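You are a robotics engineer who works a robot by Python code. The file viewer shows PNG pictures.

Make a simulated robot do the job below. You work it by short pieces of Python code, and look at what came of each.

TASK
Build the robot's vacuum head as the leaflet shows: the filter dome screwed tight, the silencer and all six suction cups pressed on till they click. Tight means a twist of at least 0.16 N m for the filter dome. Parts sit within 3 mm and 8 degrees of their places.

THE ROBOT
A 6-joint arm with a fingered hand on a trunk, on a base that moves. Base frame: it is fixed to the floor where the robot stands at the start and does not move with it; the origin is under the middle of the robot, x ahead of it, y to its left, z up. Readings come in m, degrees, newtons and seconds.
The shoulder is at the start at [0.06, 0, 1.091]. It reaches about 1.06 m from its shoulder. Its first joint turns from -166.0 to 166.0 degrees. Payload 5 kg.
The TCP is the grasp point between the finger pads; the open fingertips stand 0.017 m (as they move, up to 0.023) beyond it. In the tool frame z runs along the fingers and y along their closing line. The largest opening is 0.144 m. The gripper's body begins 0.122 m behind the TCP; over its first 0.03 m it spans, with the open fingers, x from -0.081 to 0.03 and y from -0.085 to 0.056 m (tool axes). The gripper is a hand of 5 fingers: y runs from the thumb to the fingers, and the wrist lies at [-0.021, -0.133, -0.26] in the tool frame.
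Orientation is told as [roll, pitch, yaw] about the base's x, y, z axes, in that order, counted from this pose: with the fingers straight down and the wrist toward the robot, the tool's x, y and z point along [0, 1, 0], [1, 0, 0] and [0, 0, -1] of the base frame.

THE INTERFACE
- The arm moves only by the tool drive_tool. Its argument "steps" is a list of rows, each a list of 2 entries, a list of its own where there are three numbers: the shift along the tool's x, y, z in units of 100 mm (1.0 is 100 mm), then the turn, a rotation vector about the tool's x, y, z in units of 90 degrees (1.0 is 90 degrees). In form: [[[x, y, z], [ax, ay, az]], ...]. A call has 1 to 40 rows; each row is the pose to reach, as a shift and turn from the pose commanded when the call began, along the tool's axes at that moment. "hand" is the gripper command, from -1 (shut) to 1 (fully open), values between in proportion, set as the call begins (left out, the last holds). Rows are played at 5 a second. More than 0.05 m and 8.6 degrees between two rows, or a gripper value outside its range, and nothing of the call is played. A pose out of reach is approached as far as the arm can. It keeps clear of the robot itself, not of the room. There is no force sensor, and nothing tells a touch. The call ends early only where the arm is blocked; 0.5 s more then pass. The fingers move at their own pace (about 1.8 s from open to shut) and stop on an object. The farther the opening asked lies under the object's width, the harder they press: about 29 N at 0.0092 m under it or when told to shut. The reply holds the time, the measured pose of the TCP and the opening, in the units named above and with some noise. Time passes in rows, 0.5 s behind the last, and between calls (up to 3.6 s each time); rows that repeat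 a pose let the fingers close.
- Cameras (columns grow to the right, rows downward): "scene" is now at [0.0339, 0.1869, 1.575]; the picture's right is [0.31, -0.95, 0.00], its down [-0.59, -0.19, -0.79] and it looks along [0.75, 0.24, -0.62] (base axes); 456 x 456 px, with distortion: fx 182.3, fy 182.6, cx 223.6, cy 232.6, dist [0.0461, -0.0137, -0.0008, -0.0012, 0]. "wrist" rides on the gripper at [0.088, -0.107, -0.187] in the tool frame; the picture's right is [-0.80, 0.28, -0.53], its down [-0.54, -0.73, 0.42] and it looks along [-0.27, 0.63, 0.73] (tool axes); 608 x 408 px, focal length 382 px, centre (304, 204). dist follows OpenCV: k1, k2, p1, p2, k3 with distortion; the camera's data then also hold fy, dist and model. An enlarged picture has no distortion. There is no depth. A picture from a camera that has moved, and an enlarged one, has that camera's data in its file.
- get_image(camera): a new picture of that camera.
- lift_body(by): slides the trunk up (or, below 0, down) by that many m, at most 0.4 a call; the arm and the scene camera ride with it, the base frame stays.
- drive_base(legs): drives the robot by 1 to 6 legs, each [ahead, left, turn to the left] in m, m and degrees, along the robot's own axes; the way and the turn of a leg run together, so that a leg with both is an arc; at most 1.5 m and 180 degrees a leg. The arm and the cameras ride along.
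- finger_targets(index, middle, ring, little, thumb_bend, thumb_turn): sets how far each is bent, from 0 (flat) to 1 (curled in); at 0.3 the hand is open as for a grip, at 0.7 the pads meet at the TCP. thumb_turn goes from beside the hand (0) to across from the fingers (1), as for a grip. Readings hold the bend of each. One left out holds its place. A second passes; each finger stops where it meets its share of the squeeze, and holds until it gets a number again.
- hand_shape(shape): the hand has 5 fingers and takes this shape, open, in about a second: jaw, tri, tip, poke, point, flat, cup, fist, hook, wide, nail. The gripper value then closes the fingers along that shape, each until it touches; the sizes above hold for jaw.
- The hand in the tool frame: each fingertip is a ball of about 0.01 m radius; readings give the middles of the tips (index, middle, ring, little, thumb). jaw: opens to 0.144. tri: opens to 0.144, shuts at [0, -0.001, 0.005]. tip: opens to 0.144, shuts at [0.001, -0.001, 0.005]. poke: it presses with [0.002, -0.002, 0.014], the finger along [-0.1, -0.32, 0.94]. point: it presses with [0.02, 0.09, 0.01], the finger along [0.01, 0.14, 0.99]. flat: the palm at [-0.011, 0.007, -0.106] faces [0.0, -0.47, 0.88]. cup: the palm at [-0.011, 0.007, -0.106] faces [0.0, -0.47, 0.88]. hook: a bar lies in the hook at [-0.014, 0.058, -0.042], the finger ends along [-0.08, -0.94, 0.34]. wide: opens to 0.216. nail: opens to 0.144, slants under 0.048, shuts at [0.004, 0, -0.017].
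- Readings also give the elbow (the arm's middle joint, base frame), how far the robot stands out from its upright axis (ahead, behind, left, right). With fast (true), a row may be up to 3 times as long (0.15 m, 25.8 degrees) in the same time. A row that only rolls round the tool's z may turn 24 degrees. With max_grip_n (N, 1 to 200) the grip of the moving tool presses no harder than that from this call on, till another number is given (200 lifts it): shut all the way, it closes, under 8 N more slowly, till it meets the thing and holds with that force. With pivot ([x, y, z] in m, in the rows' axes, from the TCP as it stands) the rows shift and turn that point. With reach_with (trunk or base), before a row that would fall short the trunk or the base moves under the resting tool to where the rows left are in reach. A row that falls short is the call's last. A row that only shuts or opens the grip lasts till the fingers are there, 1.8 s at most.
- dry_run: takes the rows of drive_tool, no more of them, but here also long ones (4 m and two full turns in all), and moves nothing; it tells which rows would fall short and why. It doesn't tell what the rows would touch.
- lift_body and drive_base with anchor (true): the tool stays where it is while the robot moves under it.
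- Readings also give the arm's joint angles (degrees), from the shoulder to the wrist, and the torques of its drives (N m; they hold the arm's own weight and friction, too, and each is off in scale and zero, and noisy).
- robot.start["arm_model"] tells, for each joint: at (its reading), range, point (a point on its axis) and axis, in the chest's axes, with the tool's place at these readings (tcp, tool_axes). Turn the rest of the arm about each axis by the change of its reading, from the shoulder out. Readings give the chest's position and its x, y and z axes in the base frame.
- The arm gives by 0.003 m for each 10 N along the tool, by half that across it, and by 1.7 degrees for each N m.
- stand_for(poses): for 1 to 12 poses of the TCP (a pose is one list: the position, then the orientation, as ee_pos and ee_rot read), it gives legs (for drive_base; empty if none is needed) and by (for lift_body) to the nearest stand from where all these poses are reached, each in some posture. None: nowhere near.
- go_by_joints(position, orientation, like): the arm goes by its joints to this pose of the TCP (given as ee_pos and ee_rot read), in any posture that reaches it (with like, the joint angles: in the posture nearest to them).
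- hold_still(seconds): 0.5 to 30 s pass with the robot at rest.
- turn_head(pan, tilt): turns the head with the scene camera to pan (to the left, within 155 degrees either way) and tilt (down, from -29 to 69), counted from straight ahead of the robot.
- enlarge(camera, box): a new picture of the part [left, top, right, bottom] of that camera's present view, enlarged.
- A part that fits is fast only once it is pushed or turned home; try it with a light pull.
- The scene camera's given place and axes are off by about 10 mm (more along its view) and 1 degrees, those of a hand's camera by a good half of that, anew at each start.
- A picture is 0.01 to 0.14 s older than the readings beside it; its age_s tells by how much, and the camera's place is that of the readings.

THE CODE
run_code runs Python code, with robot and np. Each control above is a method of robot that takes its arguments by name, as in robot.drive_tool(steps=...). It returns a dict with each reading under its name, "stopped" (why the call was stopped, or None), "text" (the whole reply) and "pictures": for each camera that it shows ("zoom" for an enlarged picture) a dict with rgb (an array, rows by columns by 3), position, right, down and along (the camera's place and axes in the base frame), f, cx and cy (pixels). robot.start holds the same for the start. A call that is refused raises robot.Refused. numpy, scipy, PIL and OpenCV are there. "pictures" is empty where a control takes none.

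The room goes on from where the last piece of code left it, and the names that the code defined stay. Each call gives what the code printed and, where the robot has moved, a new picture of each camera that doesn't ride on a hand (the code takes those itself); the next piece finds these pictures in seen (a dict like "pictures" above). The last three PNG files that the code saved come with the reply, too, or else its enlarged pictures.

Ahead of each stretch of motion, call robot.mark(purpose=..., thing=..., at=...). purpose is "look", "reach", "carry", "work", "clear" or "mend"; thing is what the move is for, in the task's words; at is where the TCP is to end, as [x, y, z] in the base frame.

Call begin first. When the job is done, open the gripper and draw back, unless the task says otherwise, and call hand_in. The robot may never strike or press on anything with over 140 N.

Request:
begin()

```text
The code runs in /workdir/runs/start0.
t: 0.0
ee_pos: [0.5384, 0.0096, 1.175]
ee_rot: [-0.1, 0.0, 0.0]
gripper_width: 0.1438
shape: jaw
bend: [0.3, 0.3, 0.3, 0.3, 0.3, 0.97]
fingertips: [[0.009, 0.0811, 0.0053], [-0.0155, 0.0809, 0.0058], [-0.0395, 0.0832, -0.0001], [-0.0612, 0.0803, -0.0255], [0.0004, -0.0841, 0.0031]]
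joint angles: [2.1, -17.2, 0.0, 113.3, -12.8, 54.7, -17.3]
joint torques: [-0.73, -9.12, 0.24, -21.51, 0.16, -1.92, 0.07]
elbow: [-0.0077, 0.0029, 1.4425]
trunk travel left (down, up): [-0.5, 0.09]
robot x, y, heading: [-0.0015, -0.0041, 0.1]
stands out: [0.646, 0.319, 0.319, 0.319]
chest position: [-0.0004, -0.0003, 1.0913]
chest axes: [[1.0, 0.0, -0.0004], [0.0, 1.0, -0.0004], [0.0004, 0.0004, 1.0]]
head pan, tilt: [18.1, 38.1]
at 0 s; pictures: scene
```

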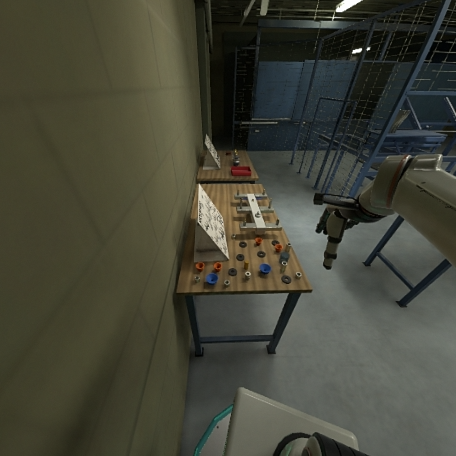

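```python
import json
print(robot.start.keys())
print(robot.start['text'])
print(robot.start['arm_model'])
p=robot.start['pictures']['scene']
print({k:v for k,v in p.items() if k!='rgb'})
r=robot.enlarge(camera='scene',box=[170,170,320,320])
r=robot.enlarge(camera='scene',box=[180,180,256,270])
r=robot.enlarge(camera='scene',box=[225,180,305,260])
print(r['text'])
print({k:v for k,v in r['pictures']['zoom'].items() if k!='rgb'}, r['pictures']['zoom']['rgb'].shape)
```

```text
dict_keys(['stopped', 'text', 't', 'ee_pos', 'ee_rot', 'gripper_width', 'shape', 'bend', 'fingertips', 'joint angles', 'joint torques', 'elbow', 'trunk travel left (down, up)', 'robot x, y, heading', 'stands out', 'chest position', 'chest axes', 'head pan, tilt', 'pictures', 'arm_model'])
t: 0.0
ee_pos: [0.5384, 0.0096, 1.175]
ee_rot: [-0.1, 0.0, 0.0]
gripper_width: 0.1438
shape: jaw
bend: [0.3, 0.3, 0.3, 0.3, 0.3, 0.97]
fingertips: [[0.009, 0.0811, 0.0053], [-0.0155, 0.0809, 0.0058], [-0.0395, 0.0832, -0.0001], [-0.0612, 0.0803, -0.0255], [0.0004, -0.0841, 0.0031]]
joint angles: [2.1, -17.2, 0.0, 113.3, -12.8, 54.7, -17.3]
joint torques: [-0.73, -9.12, 0.24, -21.51, 0.16, -1.92, 0.07]
elbow: [-0.0077, 0.0029, 1.4425]
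trunk travel left (down, up): [-0.5, 0.09]
robot x, y, heading: [-0.0015, -0.0041, 0.1]
stands out: [0.646, 0.319, 0.319, 0.319]
chest position: [-0.0004, -0.0003, 1.0913]
chest axes: [[1.0, 0.0, -0.0004], [0.0, 1.0, -0.0004], [0.0004, 0.0004, 1.0]]
head pan, tilt: [18.1, 38.1]
{'at': [2.08, -17.19, 0.0, 113.34, -12.79, 54.69, -17.33], 'range': [[-164.0, 164.0], [-84.0, 118.0], [0.0, 0.0], [2.0, 147.0], [-164.0, 164.0], [-164.0, 164.0], [-172.0, 172.0]], 'point': [[0.0596, -0.0004, -0.1714], [0.0596, -0.0004, 0.0003], [0.0282, 0.0006, 0.1016], [-0.0077, 0.0018, 0.3497], [0.127, -0.0031, 0.3746], [0.4042, -0.0131, 0.3449], [0.4463, -0.0131, 0.289]], 'axis': [[0.0004, 0.0004, -1.0], [0.0363, 0.9993, 0.0004], [0.0, 0.0, 0.0], [0.0363, 0.9993, 0.0004], [0.9936, -0.0361, -0.1067], [0.5072, 0.8267, -0.2436], [0.6022, 0.0003, -0.7984]], 'slides': [False, False, False, False, False, False, False], 'tcp': [0.5376, 0.0083, 0.0847], 'tool_axes': [[0.0001, 1.0, 0.0004], [1.0, -0.0001, 0.0004], [0.0004, 0.0004, -1.0]]}
{'position': array([0.0339, 0.1869, 1.575 ]), 'right': array([ 3.103e-01, -9.506e-01,  3.000e-04]), 'down': array([-0.5864, -0.1916, -0.787 ]), 'along': array([ 0.7482,  0.244 , -0.6169]), 'f': 182.3, 'cx': 223.6, 'cy': 232.6, 'fy': 182.6, 'dist': array([ 0.0461, -0.0137, -0.0008, -0.0012,  0.    ]), 'model': 'radial', 'age_s': 0.03}
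5.73 times; it has an f, cx and cy of its own
{'position': array([0.0339, 0.1869, 1.575 ]), 'right': array([ 3.103e-01, -9.506e-01,  3.000e-04]), 'down': array([-0.5864, -0.1916, -0.787 ]), 'along': array([ 0.7482,  0.244 , -0.6169]), 'f': 1044.0, 'cx': -7.4, 'cy': 299.5, 'age_s': 0.03} (456, 456, 3)
at 0 s; pictures: 002_zoom.png, 003_zoom.png, 004_zoom.png
```

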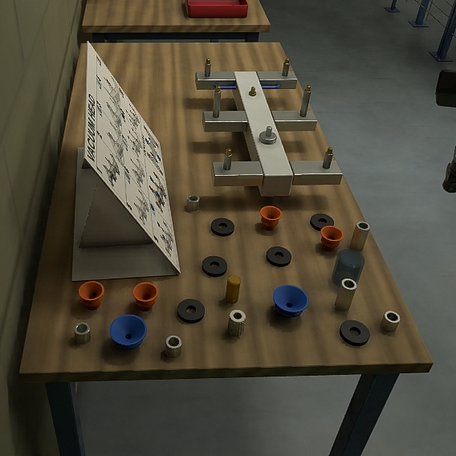

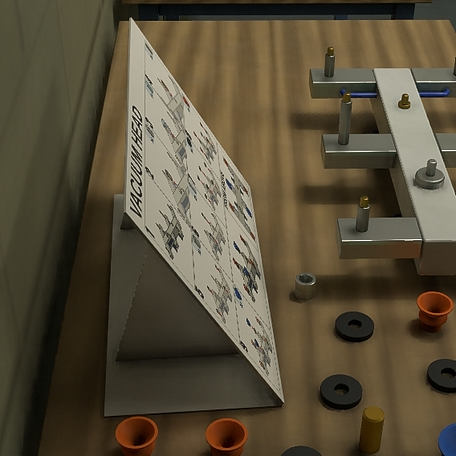

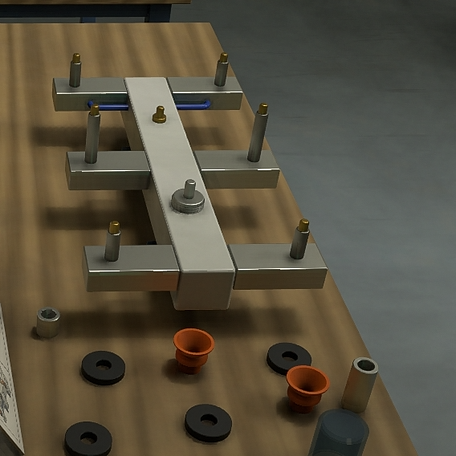

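```python
import numpy as np, cv2
from PIL import Image
from scipy.spatial.transform import Rotation as Rot
np.set_printoptions(precision=4,suppress=True,linewidth=160)
def ray(p,u,v):
    f=p['f'];fy=p.get('fy',f)
    if 'dist' in p and p['dist'] is not None:
        K=np.array([[f,0,p['cx']],[0,fy,p['cy']],[0,0,1.]])
        x,y=cv2.undistortPoints(np.array([[[u,v]]],float),K,np.array(p['dist'],float))[0,0]
    else:
        x,y=(u-p['cx'])/f,(v-p['cy'])/fy
    d=np.array(p['along'])+x*np.array(p['right'])+y*np.array(p['down'])
    return np.array(p['position']),d/np.linalg.norm(d)
def onz(p,u,v,z):
    o,d=ray(p,u,v); return o+d*(z-o[2])/d[2]
def proj(p,P):
    P=np.atleast_2d(P)-np.array(p['position'])
    c=np.stack([P@p['right'],P@p['down'],P@p['along']],1)
    f=p['f'];fy=p.get('fy',f)
    K=np.array([[f,0,p['cx']],[0,fy,p['cy']],[0,0,1.]])
    d=np.array(p['dist'],float) if 'dist' in p and p['dist'] is not None else np.zeros(5)
    return cv2.projectPoints(c,np.zeros(3),np.zeros(3),K,d)[0][:,0]
p0=robot.start['pictures']['scene']
for uv in [(199,354),(271,351),(402,304),(368,264),(190,400),(186,456)]:
    print(uv,onz(p0,*uv,0))
for z in (0.7,0.75,0.8):
    print(z,[onz(p0,*uv,z) for uv in [(177,292),(313,291),(263,184),(197,184)]])
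r=robot.enlarge(camera='scene',box=[160,260,330,400])
r=robot.enlarge(camera='scene',box=[180,235,256,311])
r=robot.enlarge(camera='scene',box=[238,230,314,306])
```

```text
(199, 354) [0.4844 0.5269 0.    ]
(271, 351) [0.6725 0.0155 0.    ]
(402, 304) [ 1.4444 -1.0733  0.    ]
(368, 264) [ 1.9041 -0.9187  0.    ]
(190, 400) [0.2361 0.4764 0.    ]
(186, 456) [0.028  0.3959 0.    ]
0.7 [array([0.5161, 0.6119, 0.7   ]), array([ 0.7548, -0.0936,  0.7   ]), array([2.112 , 0.3801, 0.7   ]), array([1.8725, 1.1135, 0.7   ])]
0.75 [array([0.4886, 0.5876, 0.75  ]), array([ 0.7137, -0.0776,  0.75  ]), array([1.9933, 0.369 , 0.75  ]), array([1.7674, 1.0606, 0.75  ])]
0.8 [array([0.461 , 0.5633, 0.8   ]), array([ 0.6725, -0.0616,  0.8   ]), array([1.8745, 0.358 , 0.8   ]), array([1.6623, 1.0076, 0.8   ])]
at 0 s; pictures: 005_zoom.png, 006_zoom.png, 007_zoom.png
```

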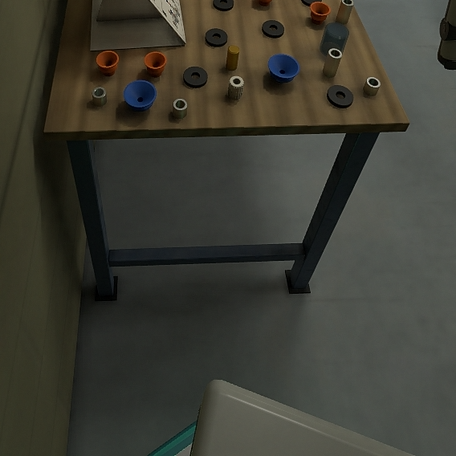

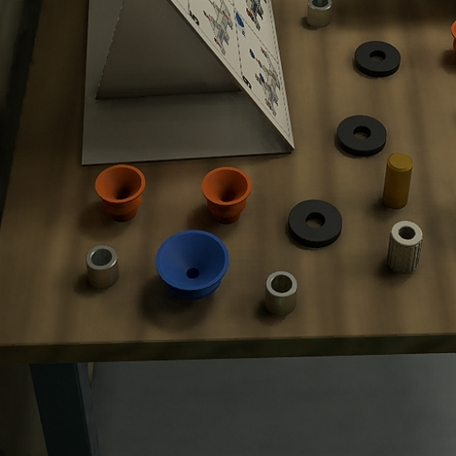

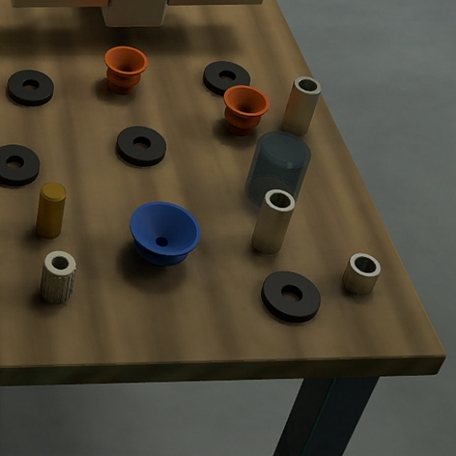

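```python
robot.mark(purpose='look',thing='the floor on the way to the table',at=[0.538,0.01,1.175])
r=robot.turn_head(pan=-35,tilt=48)
print(r['text'])
p1=r['pictures']['scene']
print({k:v for k,v in p1.items() if k!='rgb'})
```

```text
t: 1.6
ee_pos: [0.5383, 0.0091, 1.1746]
ee_rot: [-0.1, 0.0, 0.0]
gripper_width: 0.1438
shape: jaw
bend: [0.3, 0.3, 0.3, 0.3, 0.3, 0.97]
fingertips: [[0.009, 0.0811, 0.0053], [-0.0155, 0.0809, 0.0058], [-0.0395, 0.0832, -0.0001], [-0.0612, 0.0803, -0.0255], [0.0004, -0.0841, 0.0031]]
joint angles: [2.1, -17.2, 0.0, 113.4, -12.8, 54.7, -17.4]
joint torques: [-1.04, -8.9, 0.86, -21.58, 0.12, -1.98, 0.08]
elbow: [-0.0088, 0.0035, 1.4389]
trunk travel left (down, up): [-0.5, 0.09]
robot x, y, heading: [-0.0015, -0.0041, 0.1]
stands out: [0.646, 0.319, 0.319, 0.319]
chest position: [-0.0004, -0.0003, 1.0913]
chest axes: [[1.0, 0.0, -0.0004], [0.0, 1.0, -0.0004], [0.0004, 0.0004, 1.0]]
head pan, tilt: [-35.0, 48.1]
Traceback (most recent call last):
  File "code3", line 5, in <module>
    p1=r['pictures']['scene']
       ~~~~~~~~~~~~~^^^^^^^^^
KeyError: 'scene'
at 2 s; pictures: scene
```

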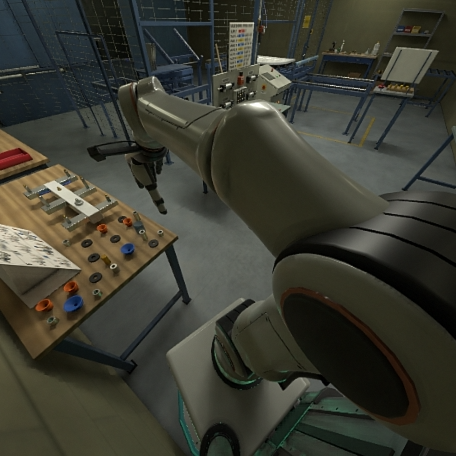

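```python
p1=seen['scene']
print({k:v for k,v in p1.items() if k!='rgb'})
def tri(obs):
    A=np.zeros((3,3));b=np.zeros(3)
    for p,u,v in obs:
        o,d=ray(p,u,v);M=np.eye(3)-np.outer(d,d);A+=M;b+=M@o
    X=np.linalg.solve(A,b)
    return X,[proj(p,X)[0]-[u,v] for p,u,v in obs]
print(tri([(p0,313,290),(p1,178,236)]), tri([(p0,177,292),(p1,35,359)]))
z=0.85
c=[onz(p0,*uv,z) for uv in [(177,292),(313,290),(263,184),(197,184)]]
print(c)
d=c[2]-c[1];a=np.arctan2(d[1],d[0]);print(np.degrees(a))
d=c[0]-c[1];print(np.degrees(np.arctan2(d[1],d[0]))-90)
a=np.radians(19)
Tm=np.array([[np.cos(a),np.sin(a)],[-np.sin(a),np.cos(a)]])
for q in c: print(Tm@q[:2])
pts={'o1':(91,303),'o2':(146,303),'s1':(82,338),'b1':(128,342),'s2':(173,352),'w':(191,312),'sil':(233,298),'filt':(237,330),'b2':(289,312),'w2':(354,333),'s3':(391,326),'l1':(343,304),'dome':(346,276),'l2':(357,245),'o3':(330,245),'o4':(270,223),'s4':(193,206),'head_near':(277,200),'head_far':(247,95),'leafA':(179,274),'leafB':(73,280),'leafC':(163,150)}
for k,(u,v) in pts.items():
    print(k,Tm@onz(p0,170+u*150/456,170+v*150/456,z)[:2])
```

```text
{'position': array([0.0133, 0.1054, 1.5587]), 'right': array([-0.5742, -0.8187,  0.0005]), 'down': array([-0.6093,  0.4269, -0.6683]), 'along': array([ 0.5469, -0.3841, -0.7439]), 'f': 182.3, 'cx': 223.6, 'cy': 232.6, 'fy': 182.6, 'dist': array([ 0.0461, -0.0137, -0.0008, -0.0012,  0.    ]), 'model': 'radial', 'age_s': 0.021}
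(array([ 0.6678, -0.0589,  0.8211]), [array([ 0.7912, -0.9809]), array([0.0072, 1.118 ])]) (array([0.4711, 0.5689, 0.7872]), [array([ 0.4217, -0.4785]), array([-0.1493,  0.9942])])
[array([0.4334, 0.539 , 0.85  ]), array([ 0.6369, -0.0458,  0.85  ]), array([1.7558, 0.3469, 0.85  ]), array([1.5573, 0.9547, 0.85  ])]
19.342961256433053
19.17820442961073
[0.5853 0.3685]
[ 0.5872 -0.2507]
[ 1.7731 -0.2436]
[1.7833 0.3957]
o1 [0.713  0.2763]
o2 [0.7113 0.1839]
s1 [0.6424 0.2843]
b1 [0.6334 0.2115]
s2 [0.6138 0.1415]
w [0.691  0.1093]
sil [0.7199 0.0364]
filt [0.6537 0.0377]
b2 [ 0.6889 -0.0526]
w2 [ 0.6458 -0.1472]
s3 [ 0.659  -0.2103]
l1 [ 0.7048 -0.146 ]
dome [ 0.7677 -0.1686]
l2 [ 0.8458 -0.2109]
o3 [ 0.8464 -0.1606]
o4 [ 0.9101 -0.0587]
s4 [0.9647 0.0899]
head_near [ 0.9814 -0.0852]
head_far [ 1.4315 -0.0838]
leafA [0.7765 0.1259]
leafB [0.7655 0.3124]
leafC [1.17   0.1479]
at 2 s; pictures: none, as the robot has not moved
```

```python
def leg(cur,goal):
    th=np.radians(cur[2]);dth=np.radians(goal[2]-cur[2])
    d=np.array([[np.cos(th),np.sin(th)],[-np.sin(th),np.cos(th)]])@(np.array(goal[:2])-np.array(cur[:2]))
    if abs(dth)<1e-6: return [float(d[0]),float(d[1]),0.]
    V=np.array([[np.sin(dth),-(1-np.cos(dth))],[1-np.cos(dth),np.sin(dth)]])/dth
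    t=np.linalg.solve(V,d);return [float(t[0]),float(t[1]),float(np.degrees(dth))]
mid=list(Tm.T@[0.36,-0.59])+[55]
goal=list(Tm.T@[0.98,-0.64])+[109.2]
print(mid,goal,leg([0,0,0],mid),leg(mid,goal))
robot.mark(purpose='look',thing='the leaflet',at=[0.96,0.22,1.175])
r=robot.drive_base(legs=[leg(r['robot x, y, heading'],mid)])
print(r['text'])
```

```text
[np.float64(0.5324718983454765), np.float64(-0.4406514239990205), 55] [np.float64(1.1349718229399108), np.float64(-0.28607509701554923), 109.2] [0.27944437568674707, -0.66185108299855, 55.0] [0.24495119671791768, -0.5975690701824408, 54.20000000000001]
t: 5.4
ee_pos: [0.8396, 0.0089, 1.1749]
ee_rot: [0.0, 0.0, 54.9]
gripper_width: 0.1438
shape: jaw
bend: [0.3, 0.3, 0.3, 0.3, 0.3, 0.97]
fingertips: [[0.009, 0.0811, 0.0053], [-0.0155, 0.0809, 0.0058], [-0.0395, 0.0832, -0.0001], [-0.0612, 0.0803, -0.0255], [0.0004, -0.0841, 0.0031]]
joint angles: [2.1, -17.1, 0.0, 113.3, -12.8, 54.8, -17.3]
joint torques: [-0.63, -9.5, 0.24, -21.84, 0.35, -1.9, 0.11]
elbow: [0.5312, -0.4428, 1.4417]
trunk travel left (down, up): [-0.5, 0.09]
robot x, y, heading: [0.5363, -0.4374, 54.5]
stands out: [0.647, 0.319, 0.319, 0.319]
chest position: [0.5371, -0.4362, 1.0922]
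chest axes: [[0.5748, 0.8183, -0.0008], [-0.8183, 0.5748, 0.0003], [0.0007, 0.0005, 1.0]]
head pan, tilt: [-35.1, 48.1]
cut short: leg 1
at 5 s; pictures: scene
```

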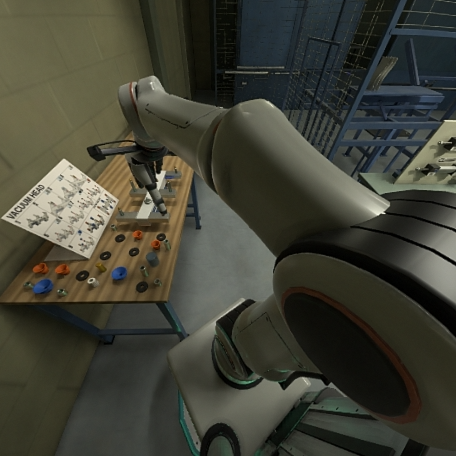

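```python
print(r['stopped'])
p2=seen['scene']
def info(p): return {k:v for k,v in p.items() if k!='rgb'}
print(info(p2))
z2a=robot.enlarge(camera='scene',box=[0,150,120,270])['pictures']['zoom']
z2b=robot.enlarge(camera='scene',box=[20,230,110,320])['pictures']['zoom']
z2c=robot.enlarge(camera='scene',box=[95,220,185,310])['pictures']['zoom']
```

```text
None
{'position': array([ 0.4586, -0.365 ,  1.5587]), 'right': array([ 0.3397, -0.9405,  0.0002]), 'down': array([-0.7001, -0.253 , -0.6677]), 'along': array([ 0.6281,  0.2267, -0.7444]), 'f': 182.3, 'cx': 223.6, 'cy': 232.6, 'fy': 182.6, 'dist': array([ 0.0461, -0.0137, -0.0008, -0.0012,  0.    ]), 'model': 'radial', 'age_s': 0.019}
at 5 s; pictures: 012_zoom.png, 013_zoom.png, 014_zoom.png
```

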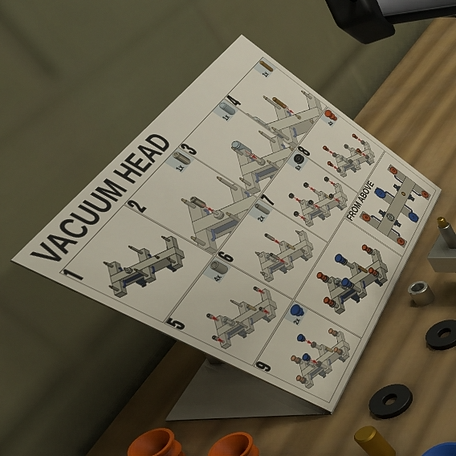

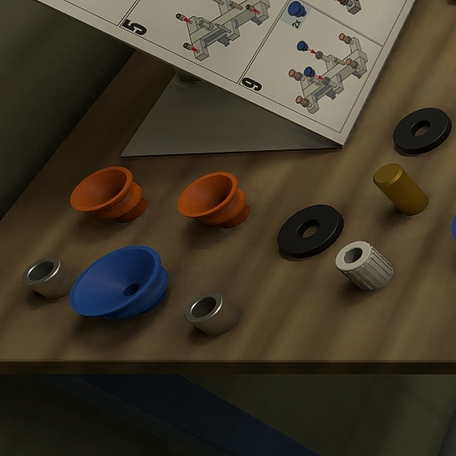

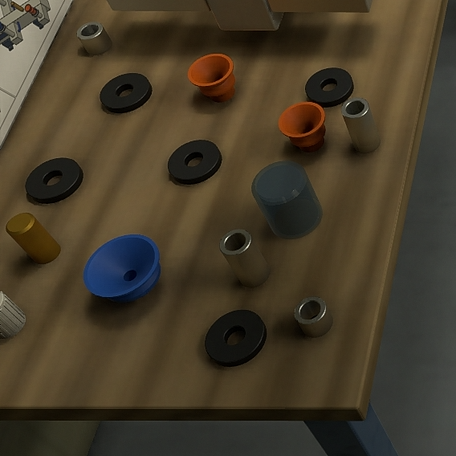

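```python
z0a=None
def zc(box,u,v,n=456):  # zoom px -> approx
    return box[0]+u*(box[2]-box[0])/n, box[1]+v*(box[3]-box[1])/n
pz0=dict(p0)
print(tri([(p0,313,290),(z2c,363,408)]))
print(tri([(p0,*zc([238,230,314,306],291,292)),(z2c,235,336)]))
print(tri([(p0,*zc([180,235,256,311],315,220)),(z2b,310,228)]))
print(tri([(p0,*zc([180,235,256,311],377,57)),(z2c,125,91)]))
X=tri([(p0,313,290),(z2c,363,408)])[0];print(Tm@X[:2])
e=[onz(z2c,363,408,X[2]),onz(z2c,443,0,X[2])];print(e,np.degrees(np.arctan2(*(e[1]-e[0])[1::-1])))
```

```text
(array([ 0.6559, -0.0537,  0.8262]), [array([0.0731, 0.1339]), array([-0.1297, -0.8905])])
(array([0.6681, 0.0694, 0.8435]), [array([0.1162, 0.2779]), array([-0.2681, -1.7405])])
(array([0.6268, 0.3327, 0.8465]), [array([-0.0307, -0.132 ]), array([0.213 , 0.7517])])
(array([0.8475, 0.3311, 0.8448]), [array([-0.0451, -0.2236]), array([0.3799, 1.2909])])
[ 0.6027 -0.2644]
[array([ 0.6554, -0.0542,  0.8262]), array([1.0894, 0.1072, 0.8262])] 20.403295155154524
at 5 s; pictures: none, as the robot has not moved
```

```python
goal=list(Tm.T@[0.97,-0.625])+[109.3]
robot.mark(purpose='look',thing='the leaflet',at=[0.94,0.23,1.175])
r=robot.drive_base(legs=[leg(r['robot x, y, heading'],goal)])
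print(goal,r['text'])
r=robot.turn_head(pan=0,tilt=48)
print(r['text'])
```

```text
[np.float64(1.1206331148670603), np.float64(-0.27514799992613104), 109.3] t: 9.0
ee_pos: [0.9272, 0.2352, 1.176]
ee_rot: [0.0, 0.0, 109.4]
gripper_width: 0.1438
shape: jaw
bend: [0.3, 0.3, 0.3, 0.3, 0.3, 0.97]
fingertips: [[0.009, 0.0811, 0.0053], [-0.0155, 0.0809, 0.0058], [-0.0395, 0.0832, -0.0001], [-0.0612, 0.0803, -0.0255], [0.0004, -0.0841, 0.0031]]
joint angles: [2.1, -17.2, 0.0, 113.3, -12.9, 54.8, -17.3]
joint torques: [-0.94, -9.41, 0.44, -21.46, 0.02, -2.05, 0.16]
elbow: [1.1136, -0.2756, 1.4418]
trunk travel left (down, up): [-0.5, 0.09]
robot x, y, heading: [1.1148, -0.2676, 109.6]
stands out: [0.646, 0.319, 0.319, 0.319]
chest position: [1.1145, -0.2702, 1.0907]
chest axes: [[-0.3318, 0.9434, -0.0003], [-0.9434, -0.3318, -0.0006], [-0.0007, 0.0001, 1.0]]
head pan, tilt: [-35.0, 48.1]
cut short: leg 1
t: 10.4
ee_pos: [0.9276, 0.2354, 1.1759]
ee_rot: [0.0, 0.0, 109.4]
gripper_width: 0.1438
shape: jaw
bend: [0.3, 0.3, 0.3, 0.3, 0.3, 0.97]
fingertips: [[0.009, 0.0811, 0.0053], [-0.0155, 0.0809, 0.0058], [-0.0395, 0.0832, -0.0001], [-0.0612, 0.0803, -0.0255], [0.0004, -0.0841, 0.0031]]
joint angles: [2.0, -17.2, 0.0, 113.3, -12.9, 54.7, -17.3]
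joint torques: [-0.96, -8.93, 0.64, -21.38, 0.13, -1.99, 0.07]
elbow: [1.1136, -0.2756, 1.4418]
trunk travel left (down, up): [-0.5, 0.09]
robot x, y, heading: [1.1148, -0.2676, 109.6]
stands out: [0.646, 0.319, 0.319, 0.319]
chest position: [1.1147, -0.2701, 1.0907]
chest axes: [[-0.3314, 0.9435, -0.0004], [-0.9435, -0.3314, -0.0004], [-0.0005, 0.0002, 1.0]]
head pan, tilt: [0.0, 48.1]
at 10 s; pictures: scene
```

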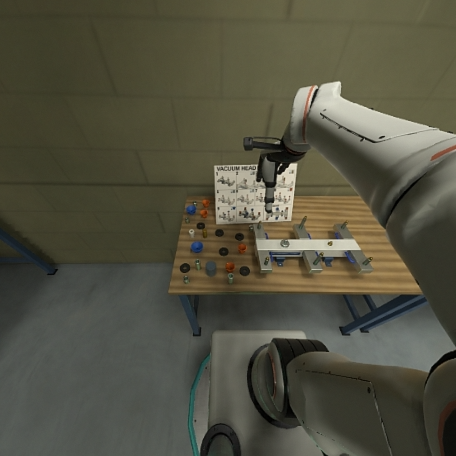

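```python
p3=seen['scene'];print(info(p3))
z3a=robot.enlarge(camera='scene',box=[212,155,288,231])['pictures']['zoom']
z3b=robot.enlarge(camera='scene',box=[230,155,306,231])['pictures']['zoom']
w=robot.get_image(camera='wrist')['pictures']['wrist'];print(info(w))
def save(p,name,scale=1):
    im=Image.fromarray(np.asarray(p['rgb'] if isinstance(p,dict) else p).astype(np.uint8))
    if scale!=1: im=im.resize((int(im.width*scale),int(im.height*scale)),Image.BICUBIC)
    im.save(name)
save(z3a,'a.png',2.2);save(z3b,'b.png',2.2);save(w,'c.png',1.5)
```

```text
{'position': array([ 0.9577, -0.2943,  1.5586]), 'right': array([0.9437, 0.3308, 0.0004]), 'down': array([ 0.2464, -0.7021, -0.6681]), 'along': array([-0.2207,  0.6305, -0.7441]), 'f': 182.3, 'cx': 223.6, 'cy': 232.6, 'fy': 182.6, 'dist': array([ 0.0461, -0.0137, -0.0008, -0.0012,  0.    ]), 'model': 'radial', 'age_s': 0.036}
{'position': array([0.8803, 0.1038, 1.3618]), 'right': array([0.6568, 0.5326, 0.5338]), 'down': array([ 0.7528, -0.5049, -0.4224]), 'along': array([ 0.0445,  0.6793, -0.7326]), 'f': 382.3, 'cx': 304.0, 'cy': 204.0, 'age_s': 0.033}
at 10 s; pictures: a.png, b.png, c.png
```

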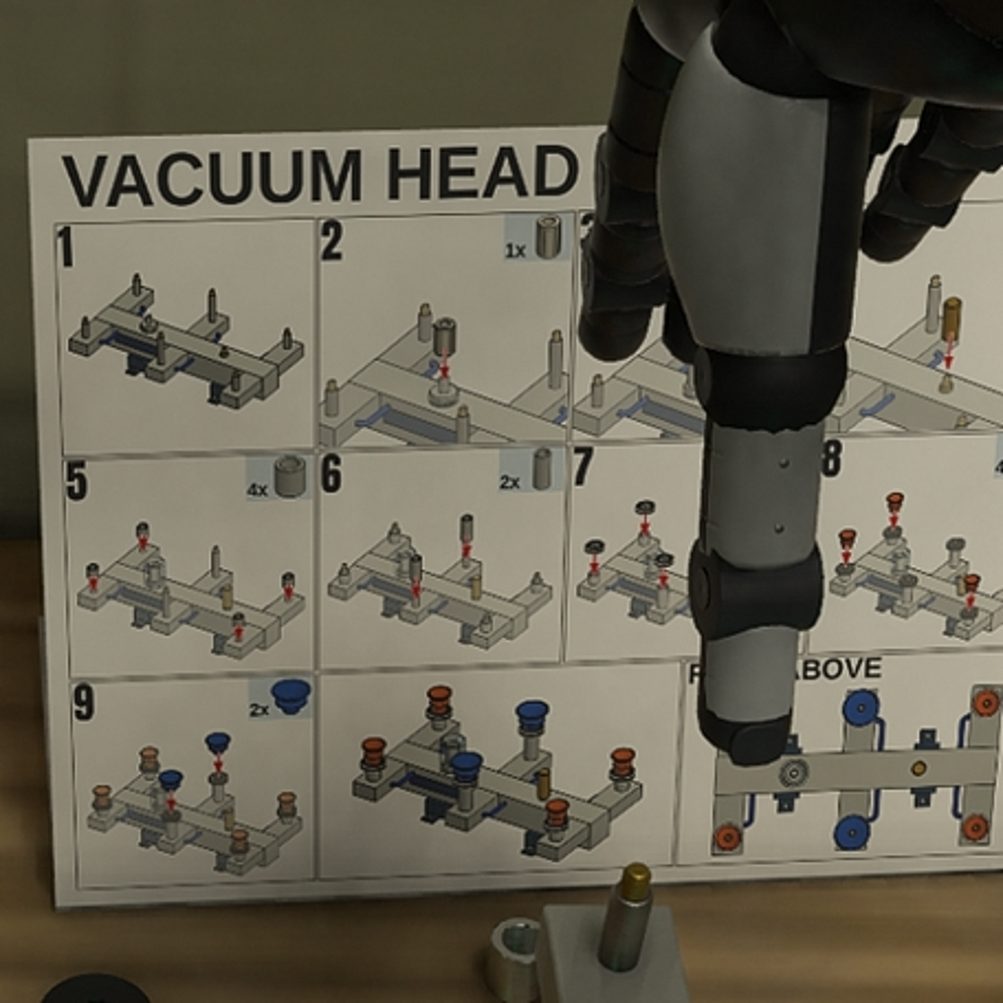

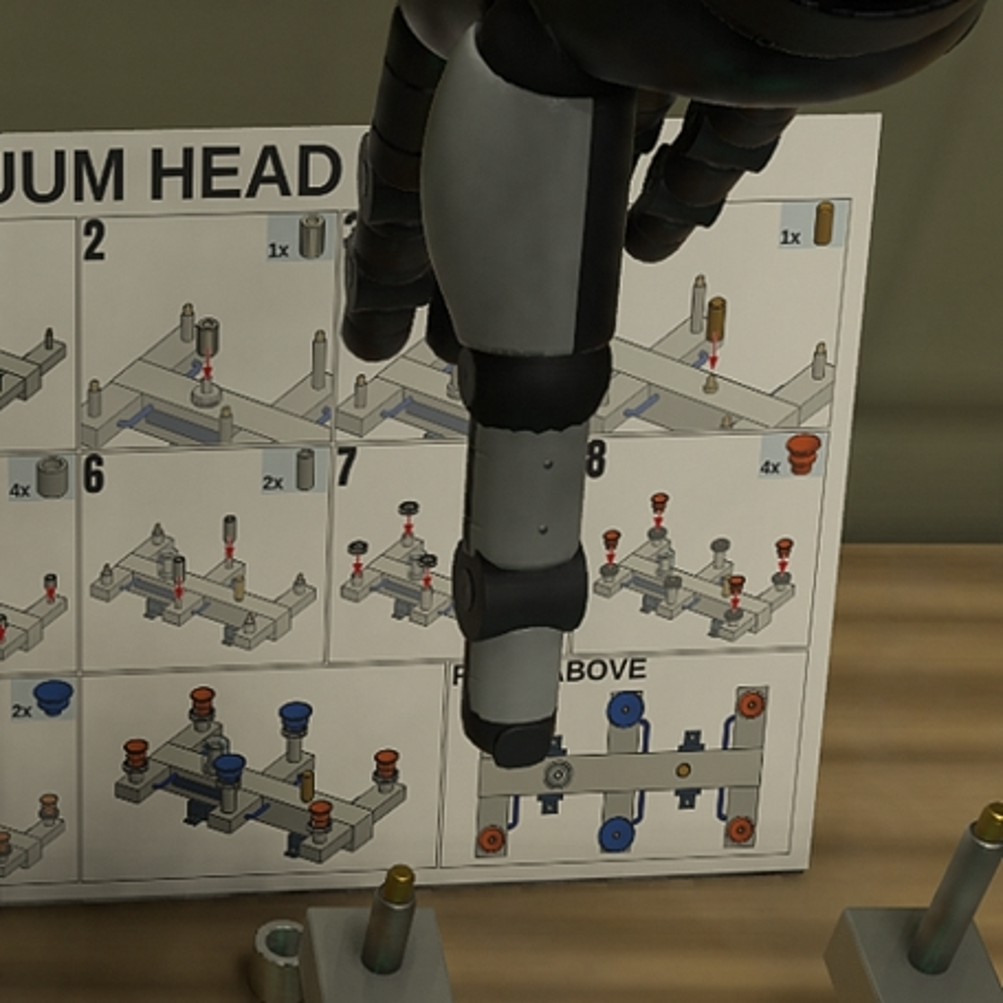

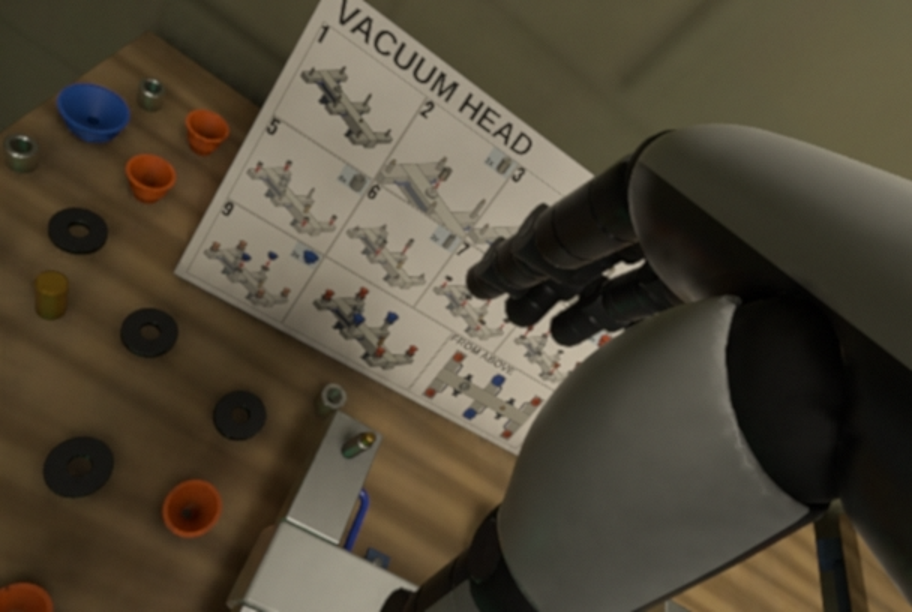

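```python
def Z(box,cam='scene'): return robot.enlarge(camera=cam,box=box)['pictures']['zoom']
z3c=Z([168,188,244,264]);z3d=Z([174,218,250,294]);z3e=Z([236,210,312,286]);z3f=Z([298,210,374,286])
save(z3c,'a.png',2);save(z3d,'b.png',2)
save(np.hstack([z3e['rgb'],z3f['rgb']]),'c.png',2)
```

```text
at 10 s; pictures: a.png, b.png, c.png
```

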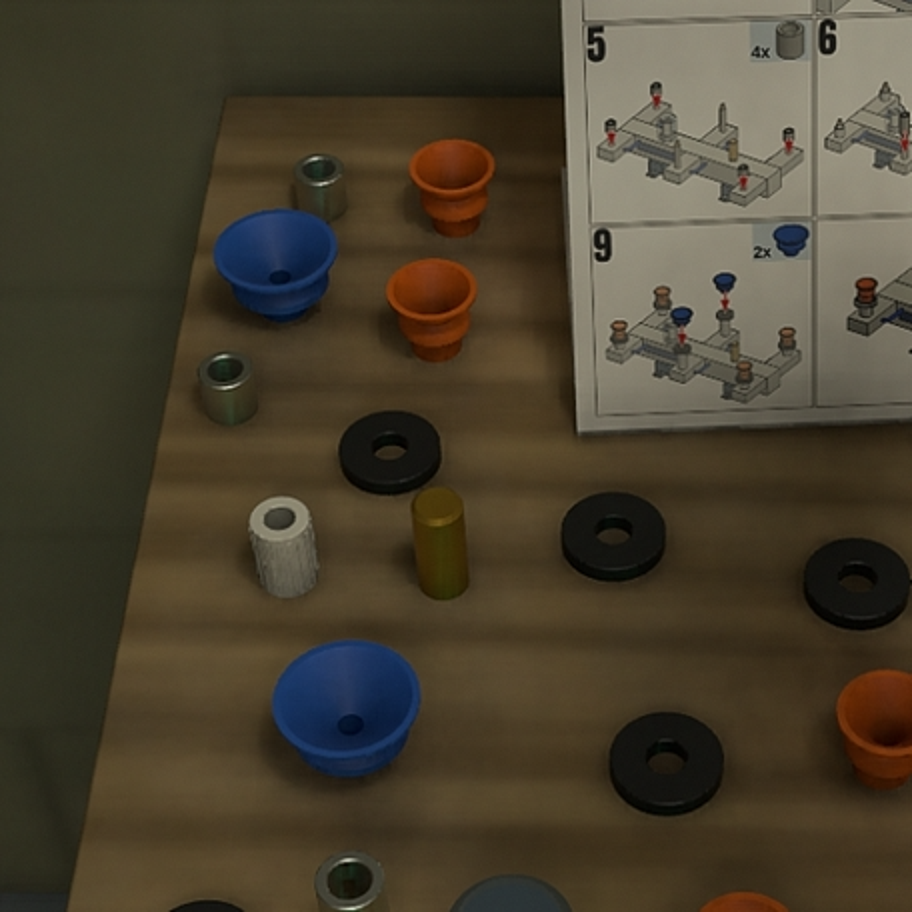

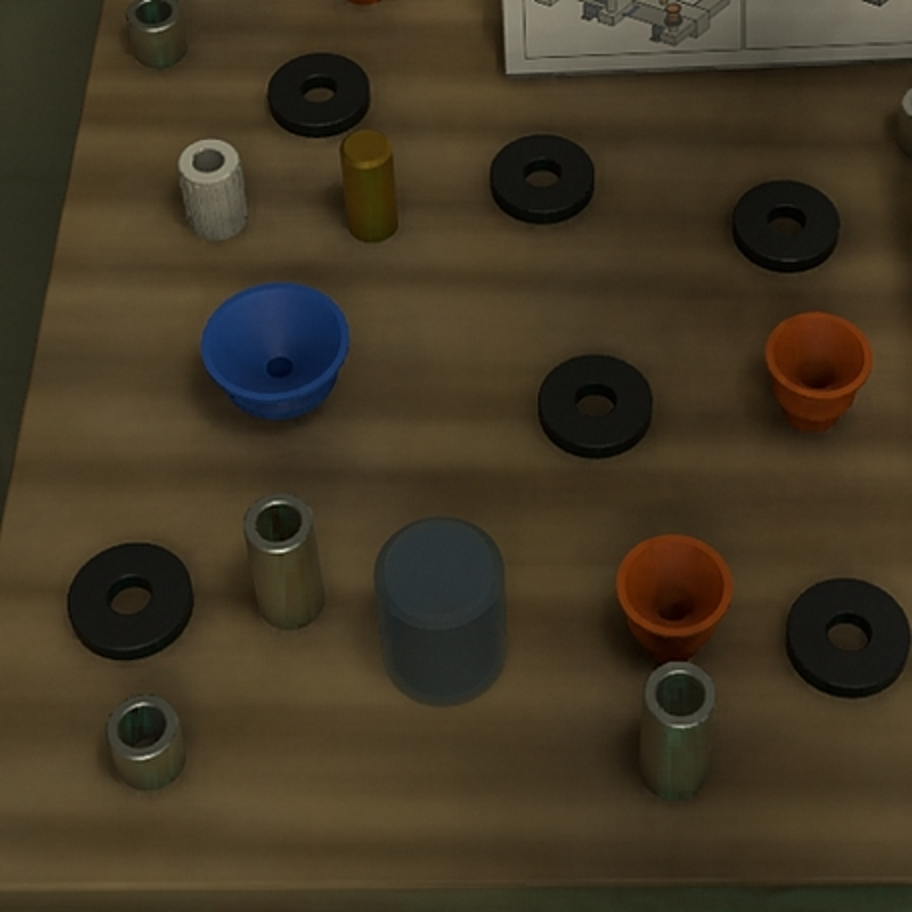

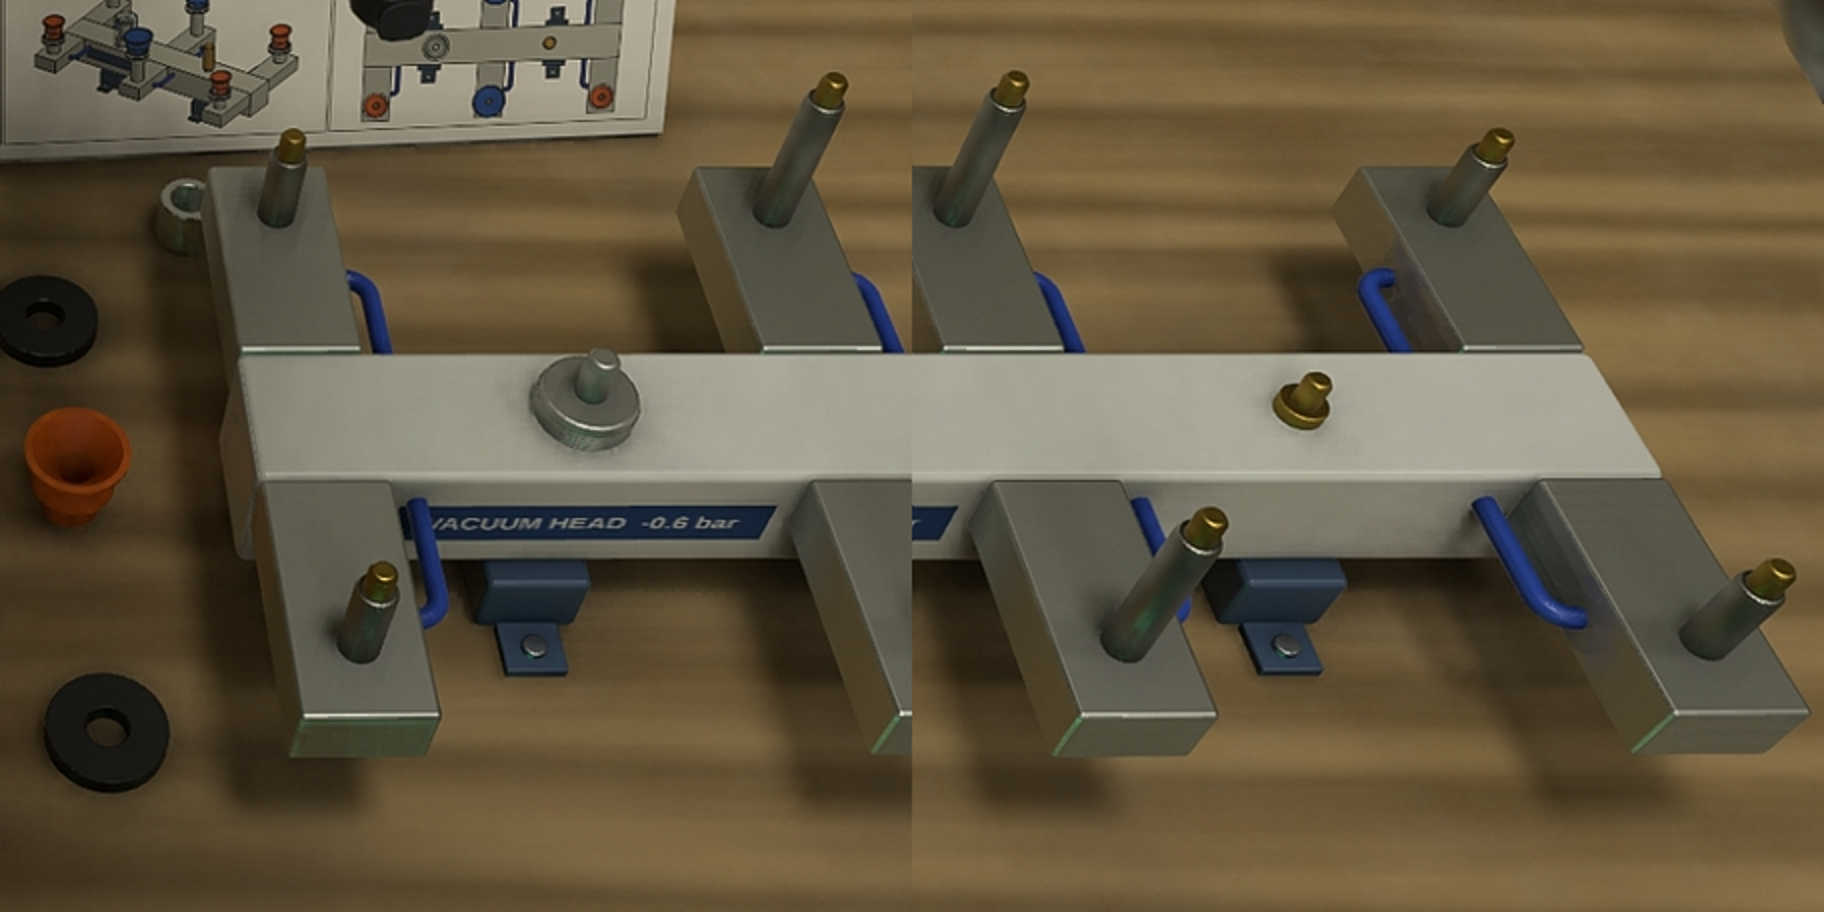

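```python
import time, pickle
t0=time.time()
rs=[robot.get_image(camera='wrist') for i in range(5)]
print(time.time()-t0)
print(rs[0]['text'],rs[0].keys())
for q in rs: print(q.get('ee_pos'),q.get('ee_rot'),q['pictures']['wrist']['position'],q['pictures']['wrist']['along'])
wa=Z([0,20,180,200],'wrist');wb=Z([0,190,220,408],'wrist');wc=Z([170,230,290,350],'wrist')
print(info(wa),wa['rgb'].shape,info(wb),wb['rgb'].shape,wc['rgb'].shape)
save(wa,'a.png',2);save(wb,'b.png',2);save(wc,'c.png',2)
```

```text
1.9779584407806396
taken dict_keys(['stopped', 'text', 'taken', 'pictures'])
None None [0.8803 0.1038 1.3618] [ 0.0445  0.6793 -0.7326]
None None [0.8803 0.1038 1.3618] [ 0.0445  0.6793 -0.7326]
None None [0.8803 0.1038 1.3618] [ 0.0445  0.6793 -0.7326]
None None [0.8803 0.1038 1.3618] [ 0.0445  0.6793 -0.7326]
None None [0.8803 0.1038 1.3618] [ 0.0445  0.6793 -0.7326]
{'position': array([0.8803, 0.1038, 1.3618]), 'right': array([0.6568, 0.5326, 0.5338]), 'down': array([ 0.7528, -0.5049, -0.4224]), 'along': array([ 0.0445,  0.6793, -0.7326]), 'f': 866.5, 'cx': 689.1, 'cy': 417.1, 'age_s': 0.033} (408, 608, 3) {'position': array([0.8803, 0.1038, 1.3618]), 'right': array([0.6568, 0.5326, 0.5338]), 'down': array([ 0.7528, -0.5049, -0.4224]), 'along': array([ 0.0445,  0.6793, -0.7326]), 'f': 715.5, 'cx': 569.0, 'cy': 26.2, 'age_s': 0.033} (408, 608, 3) (408, 608, 3)
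at 10 s; pictures: a.png, b.png, c.png
```

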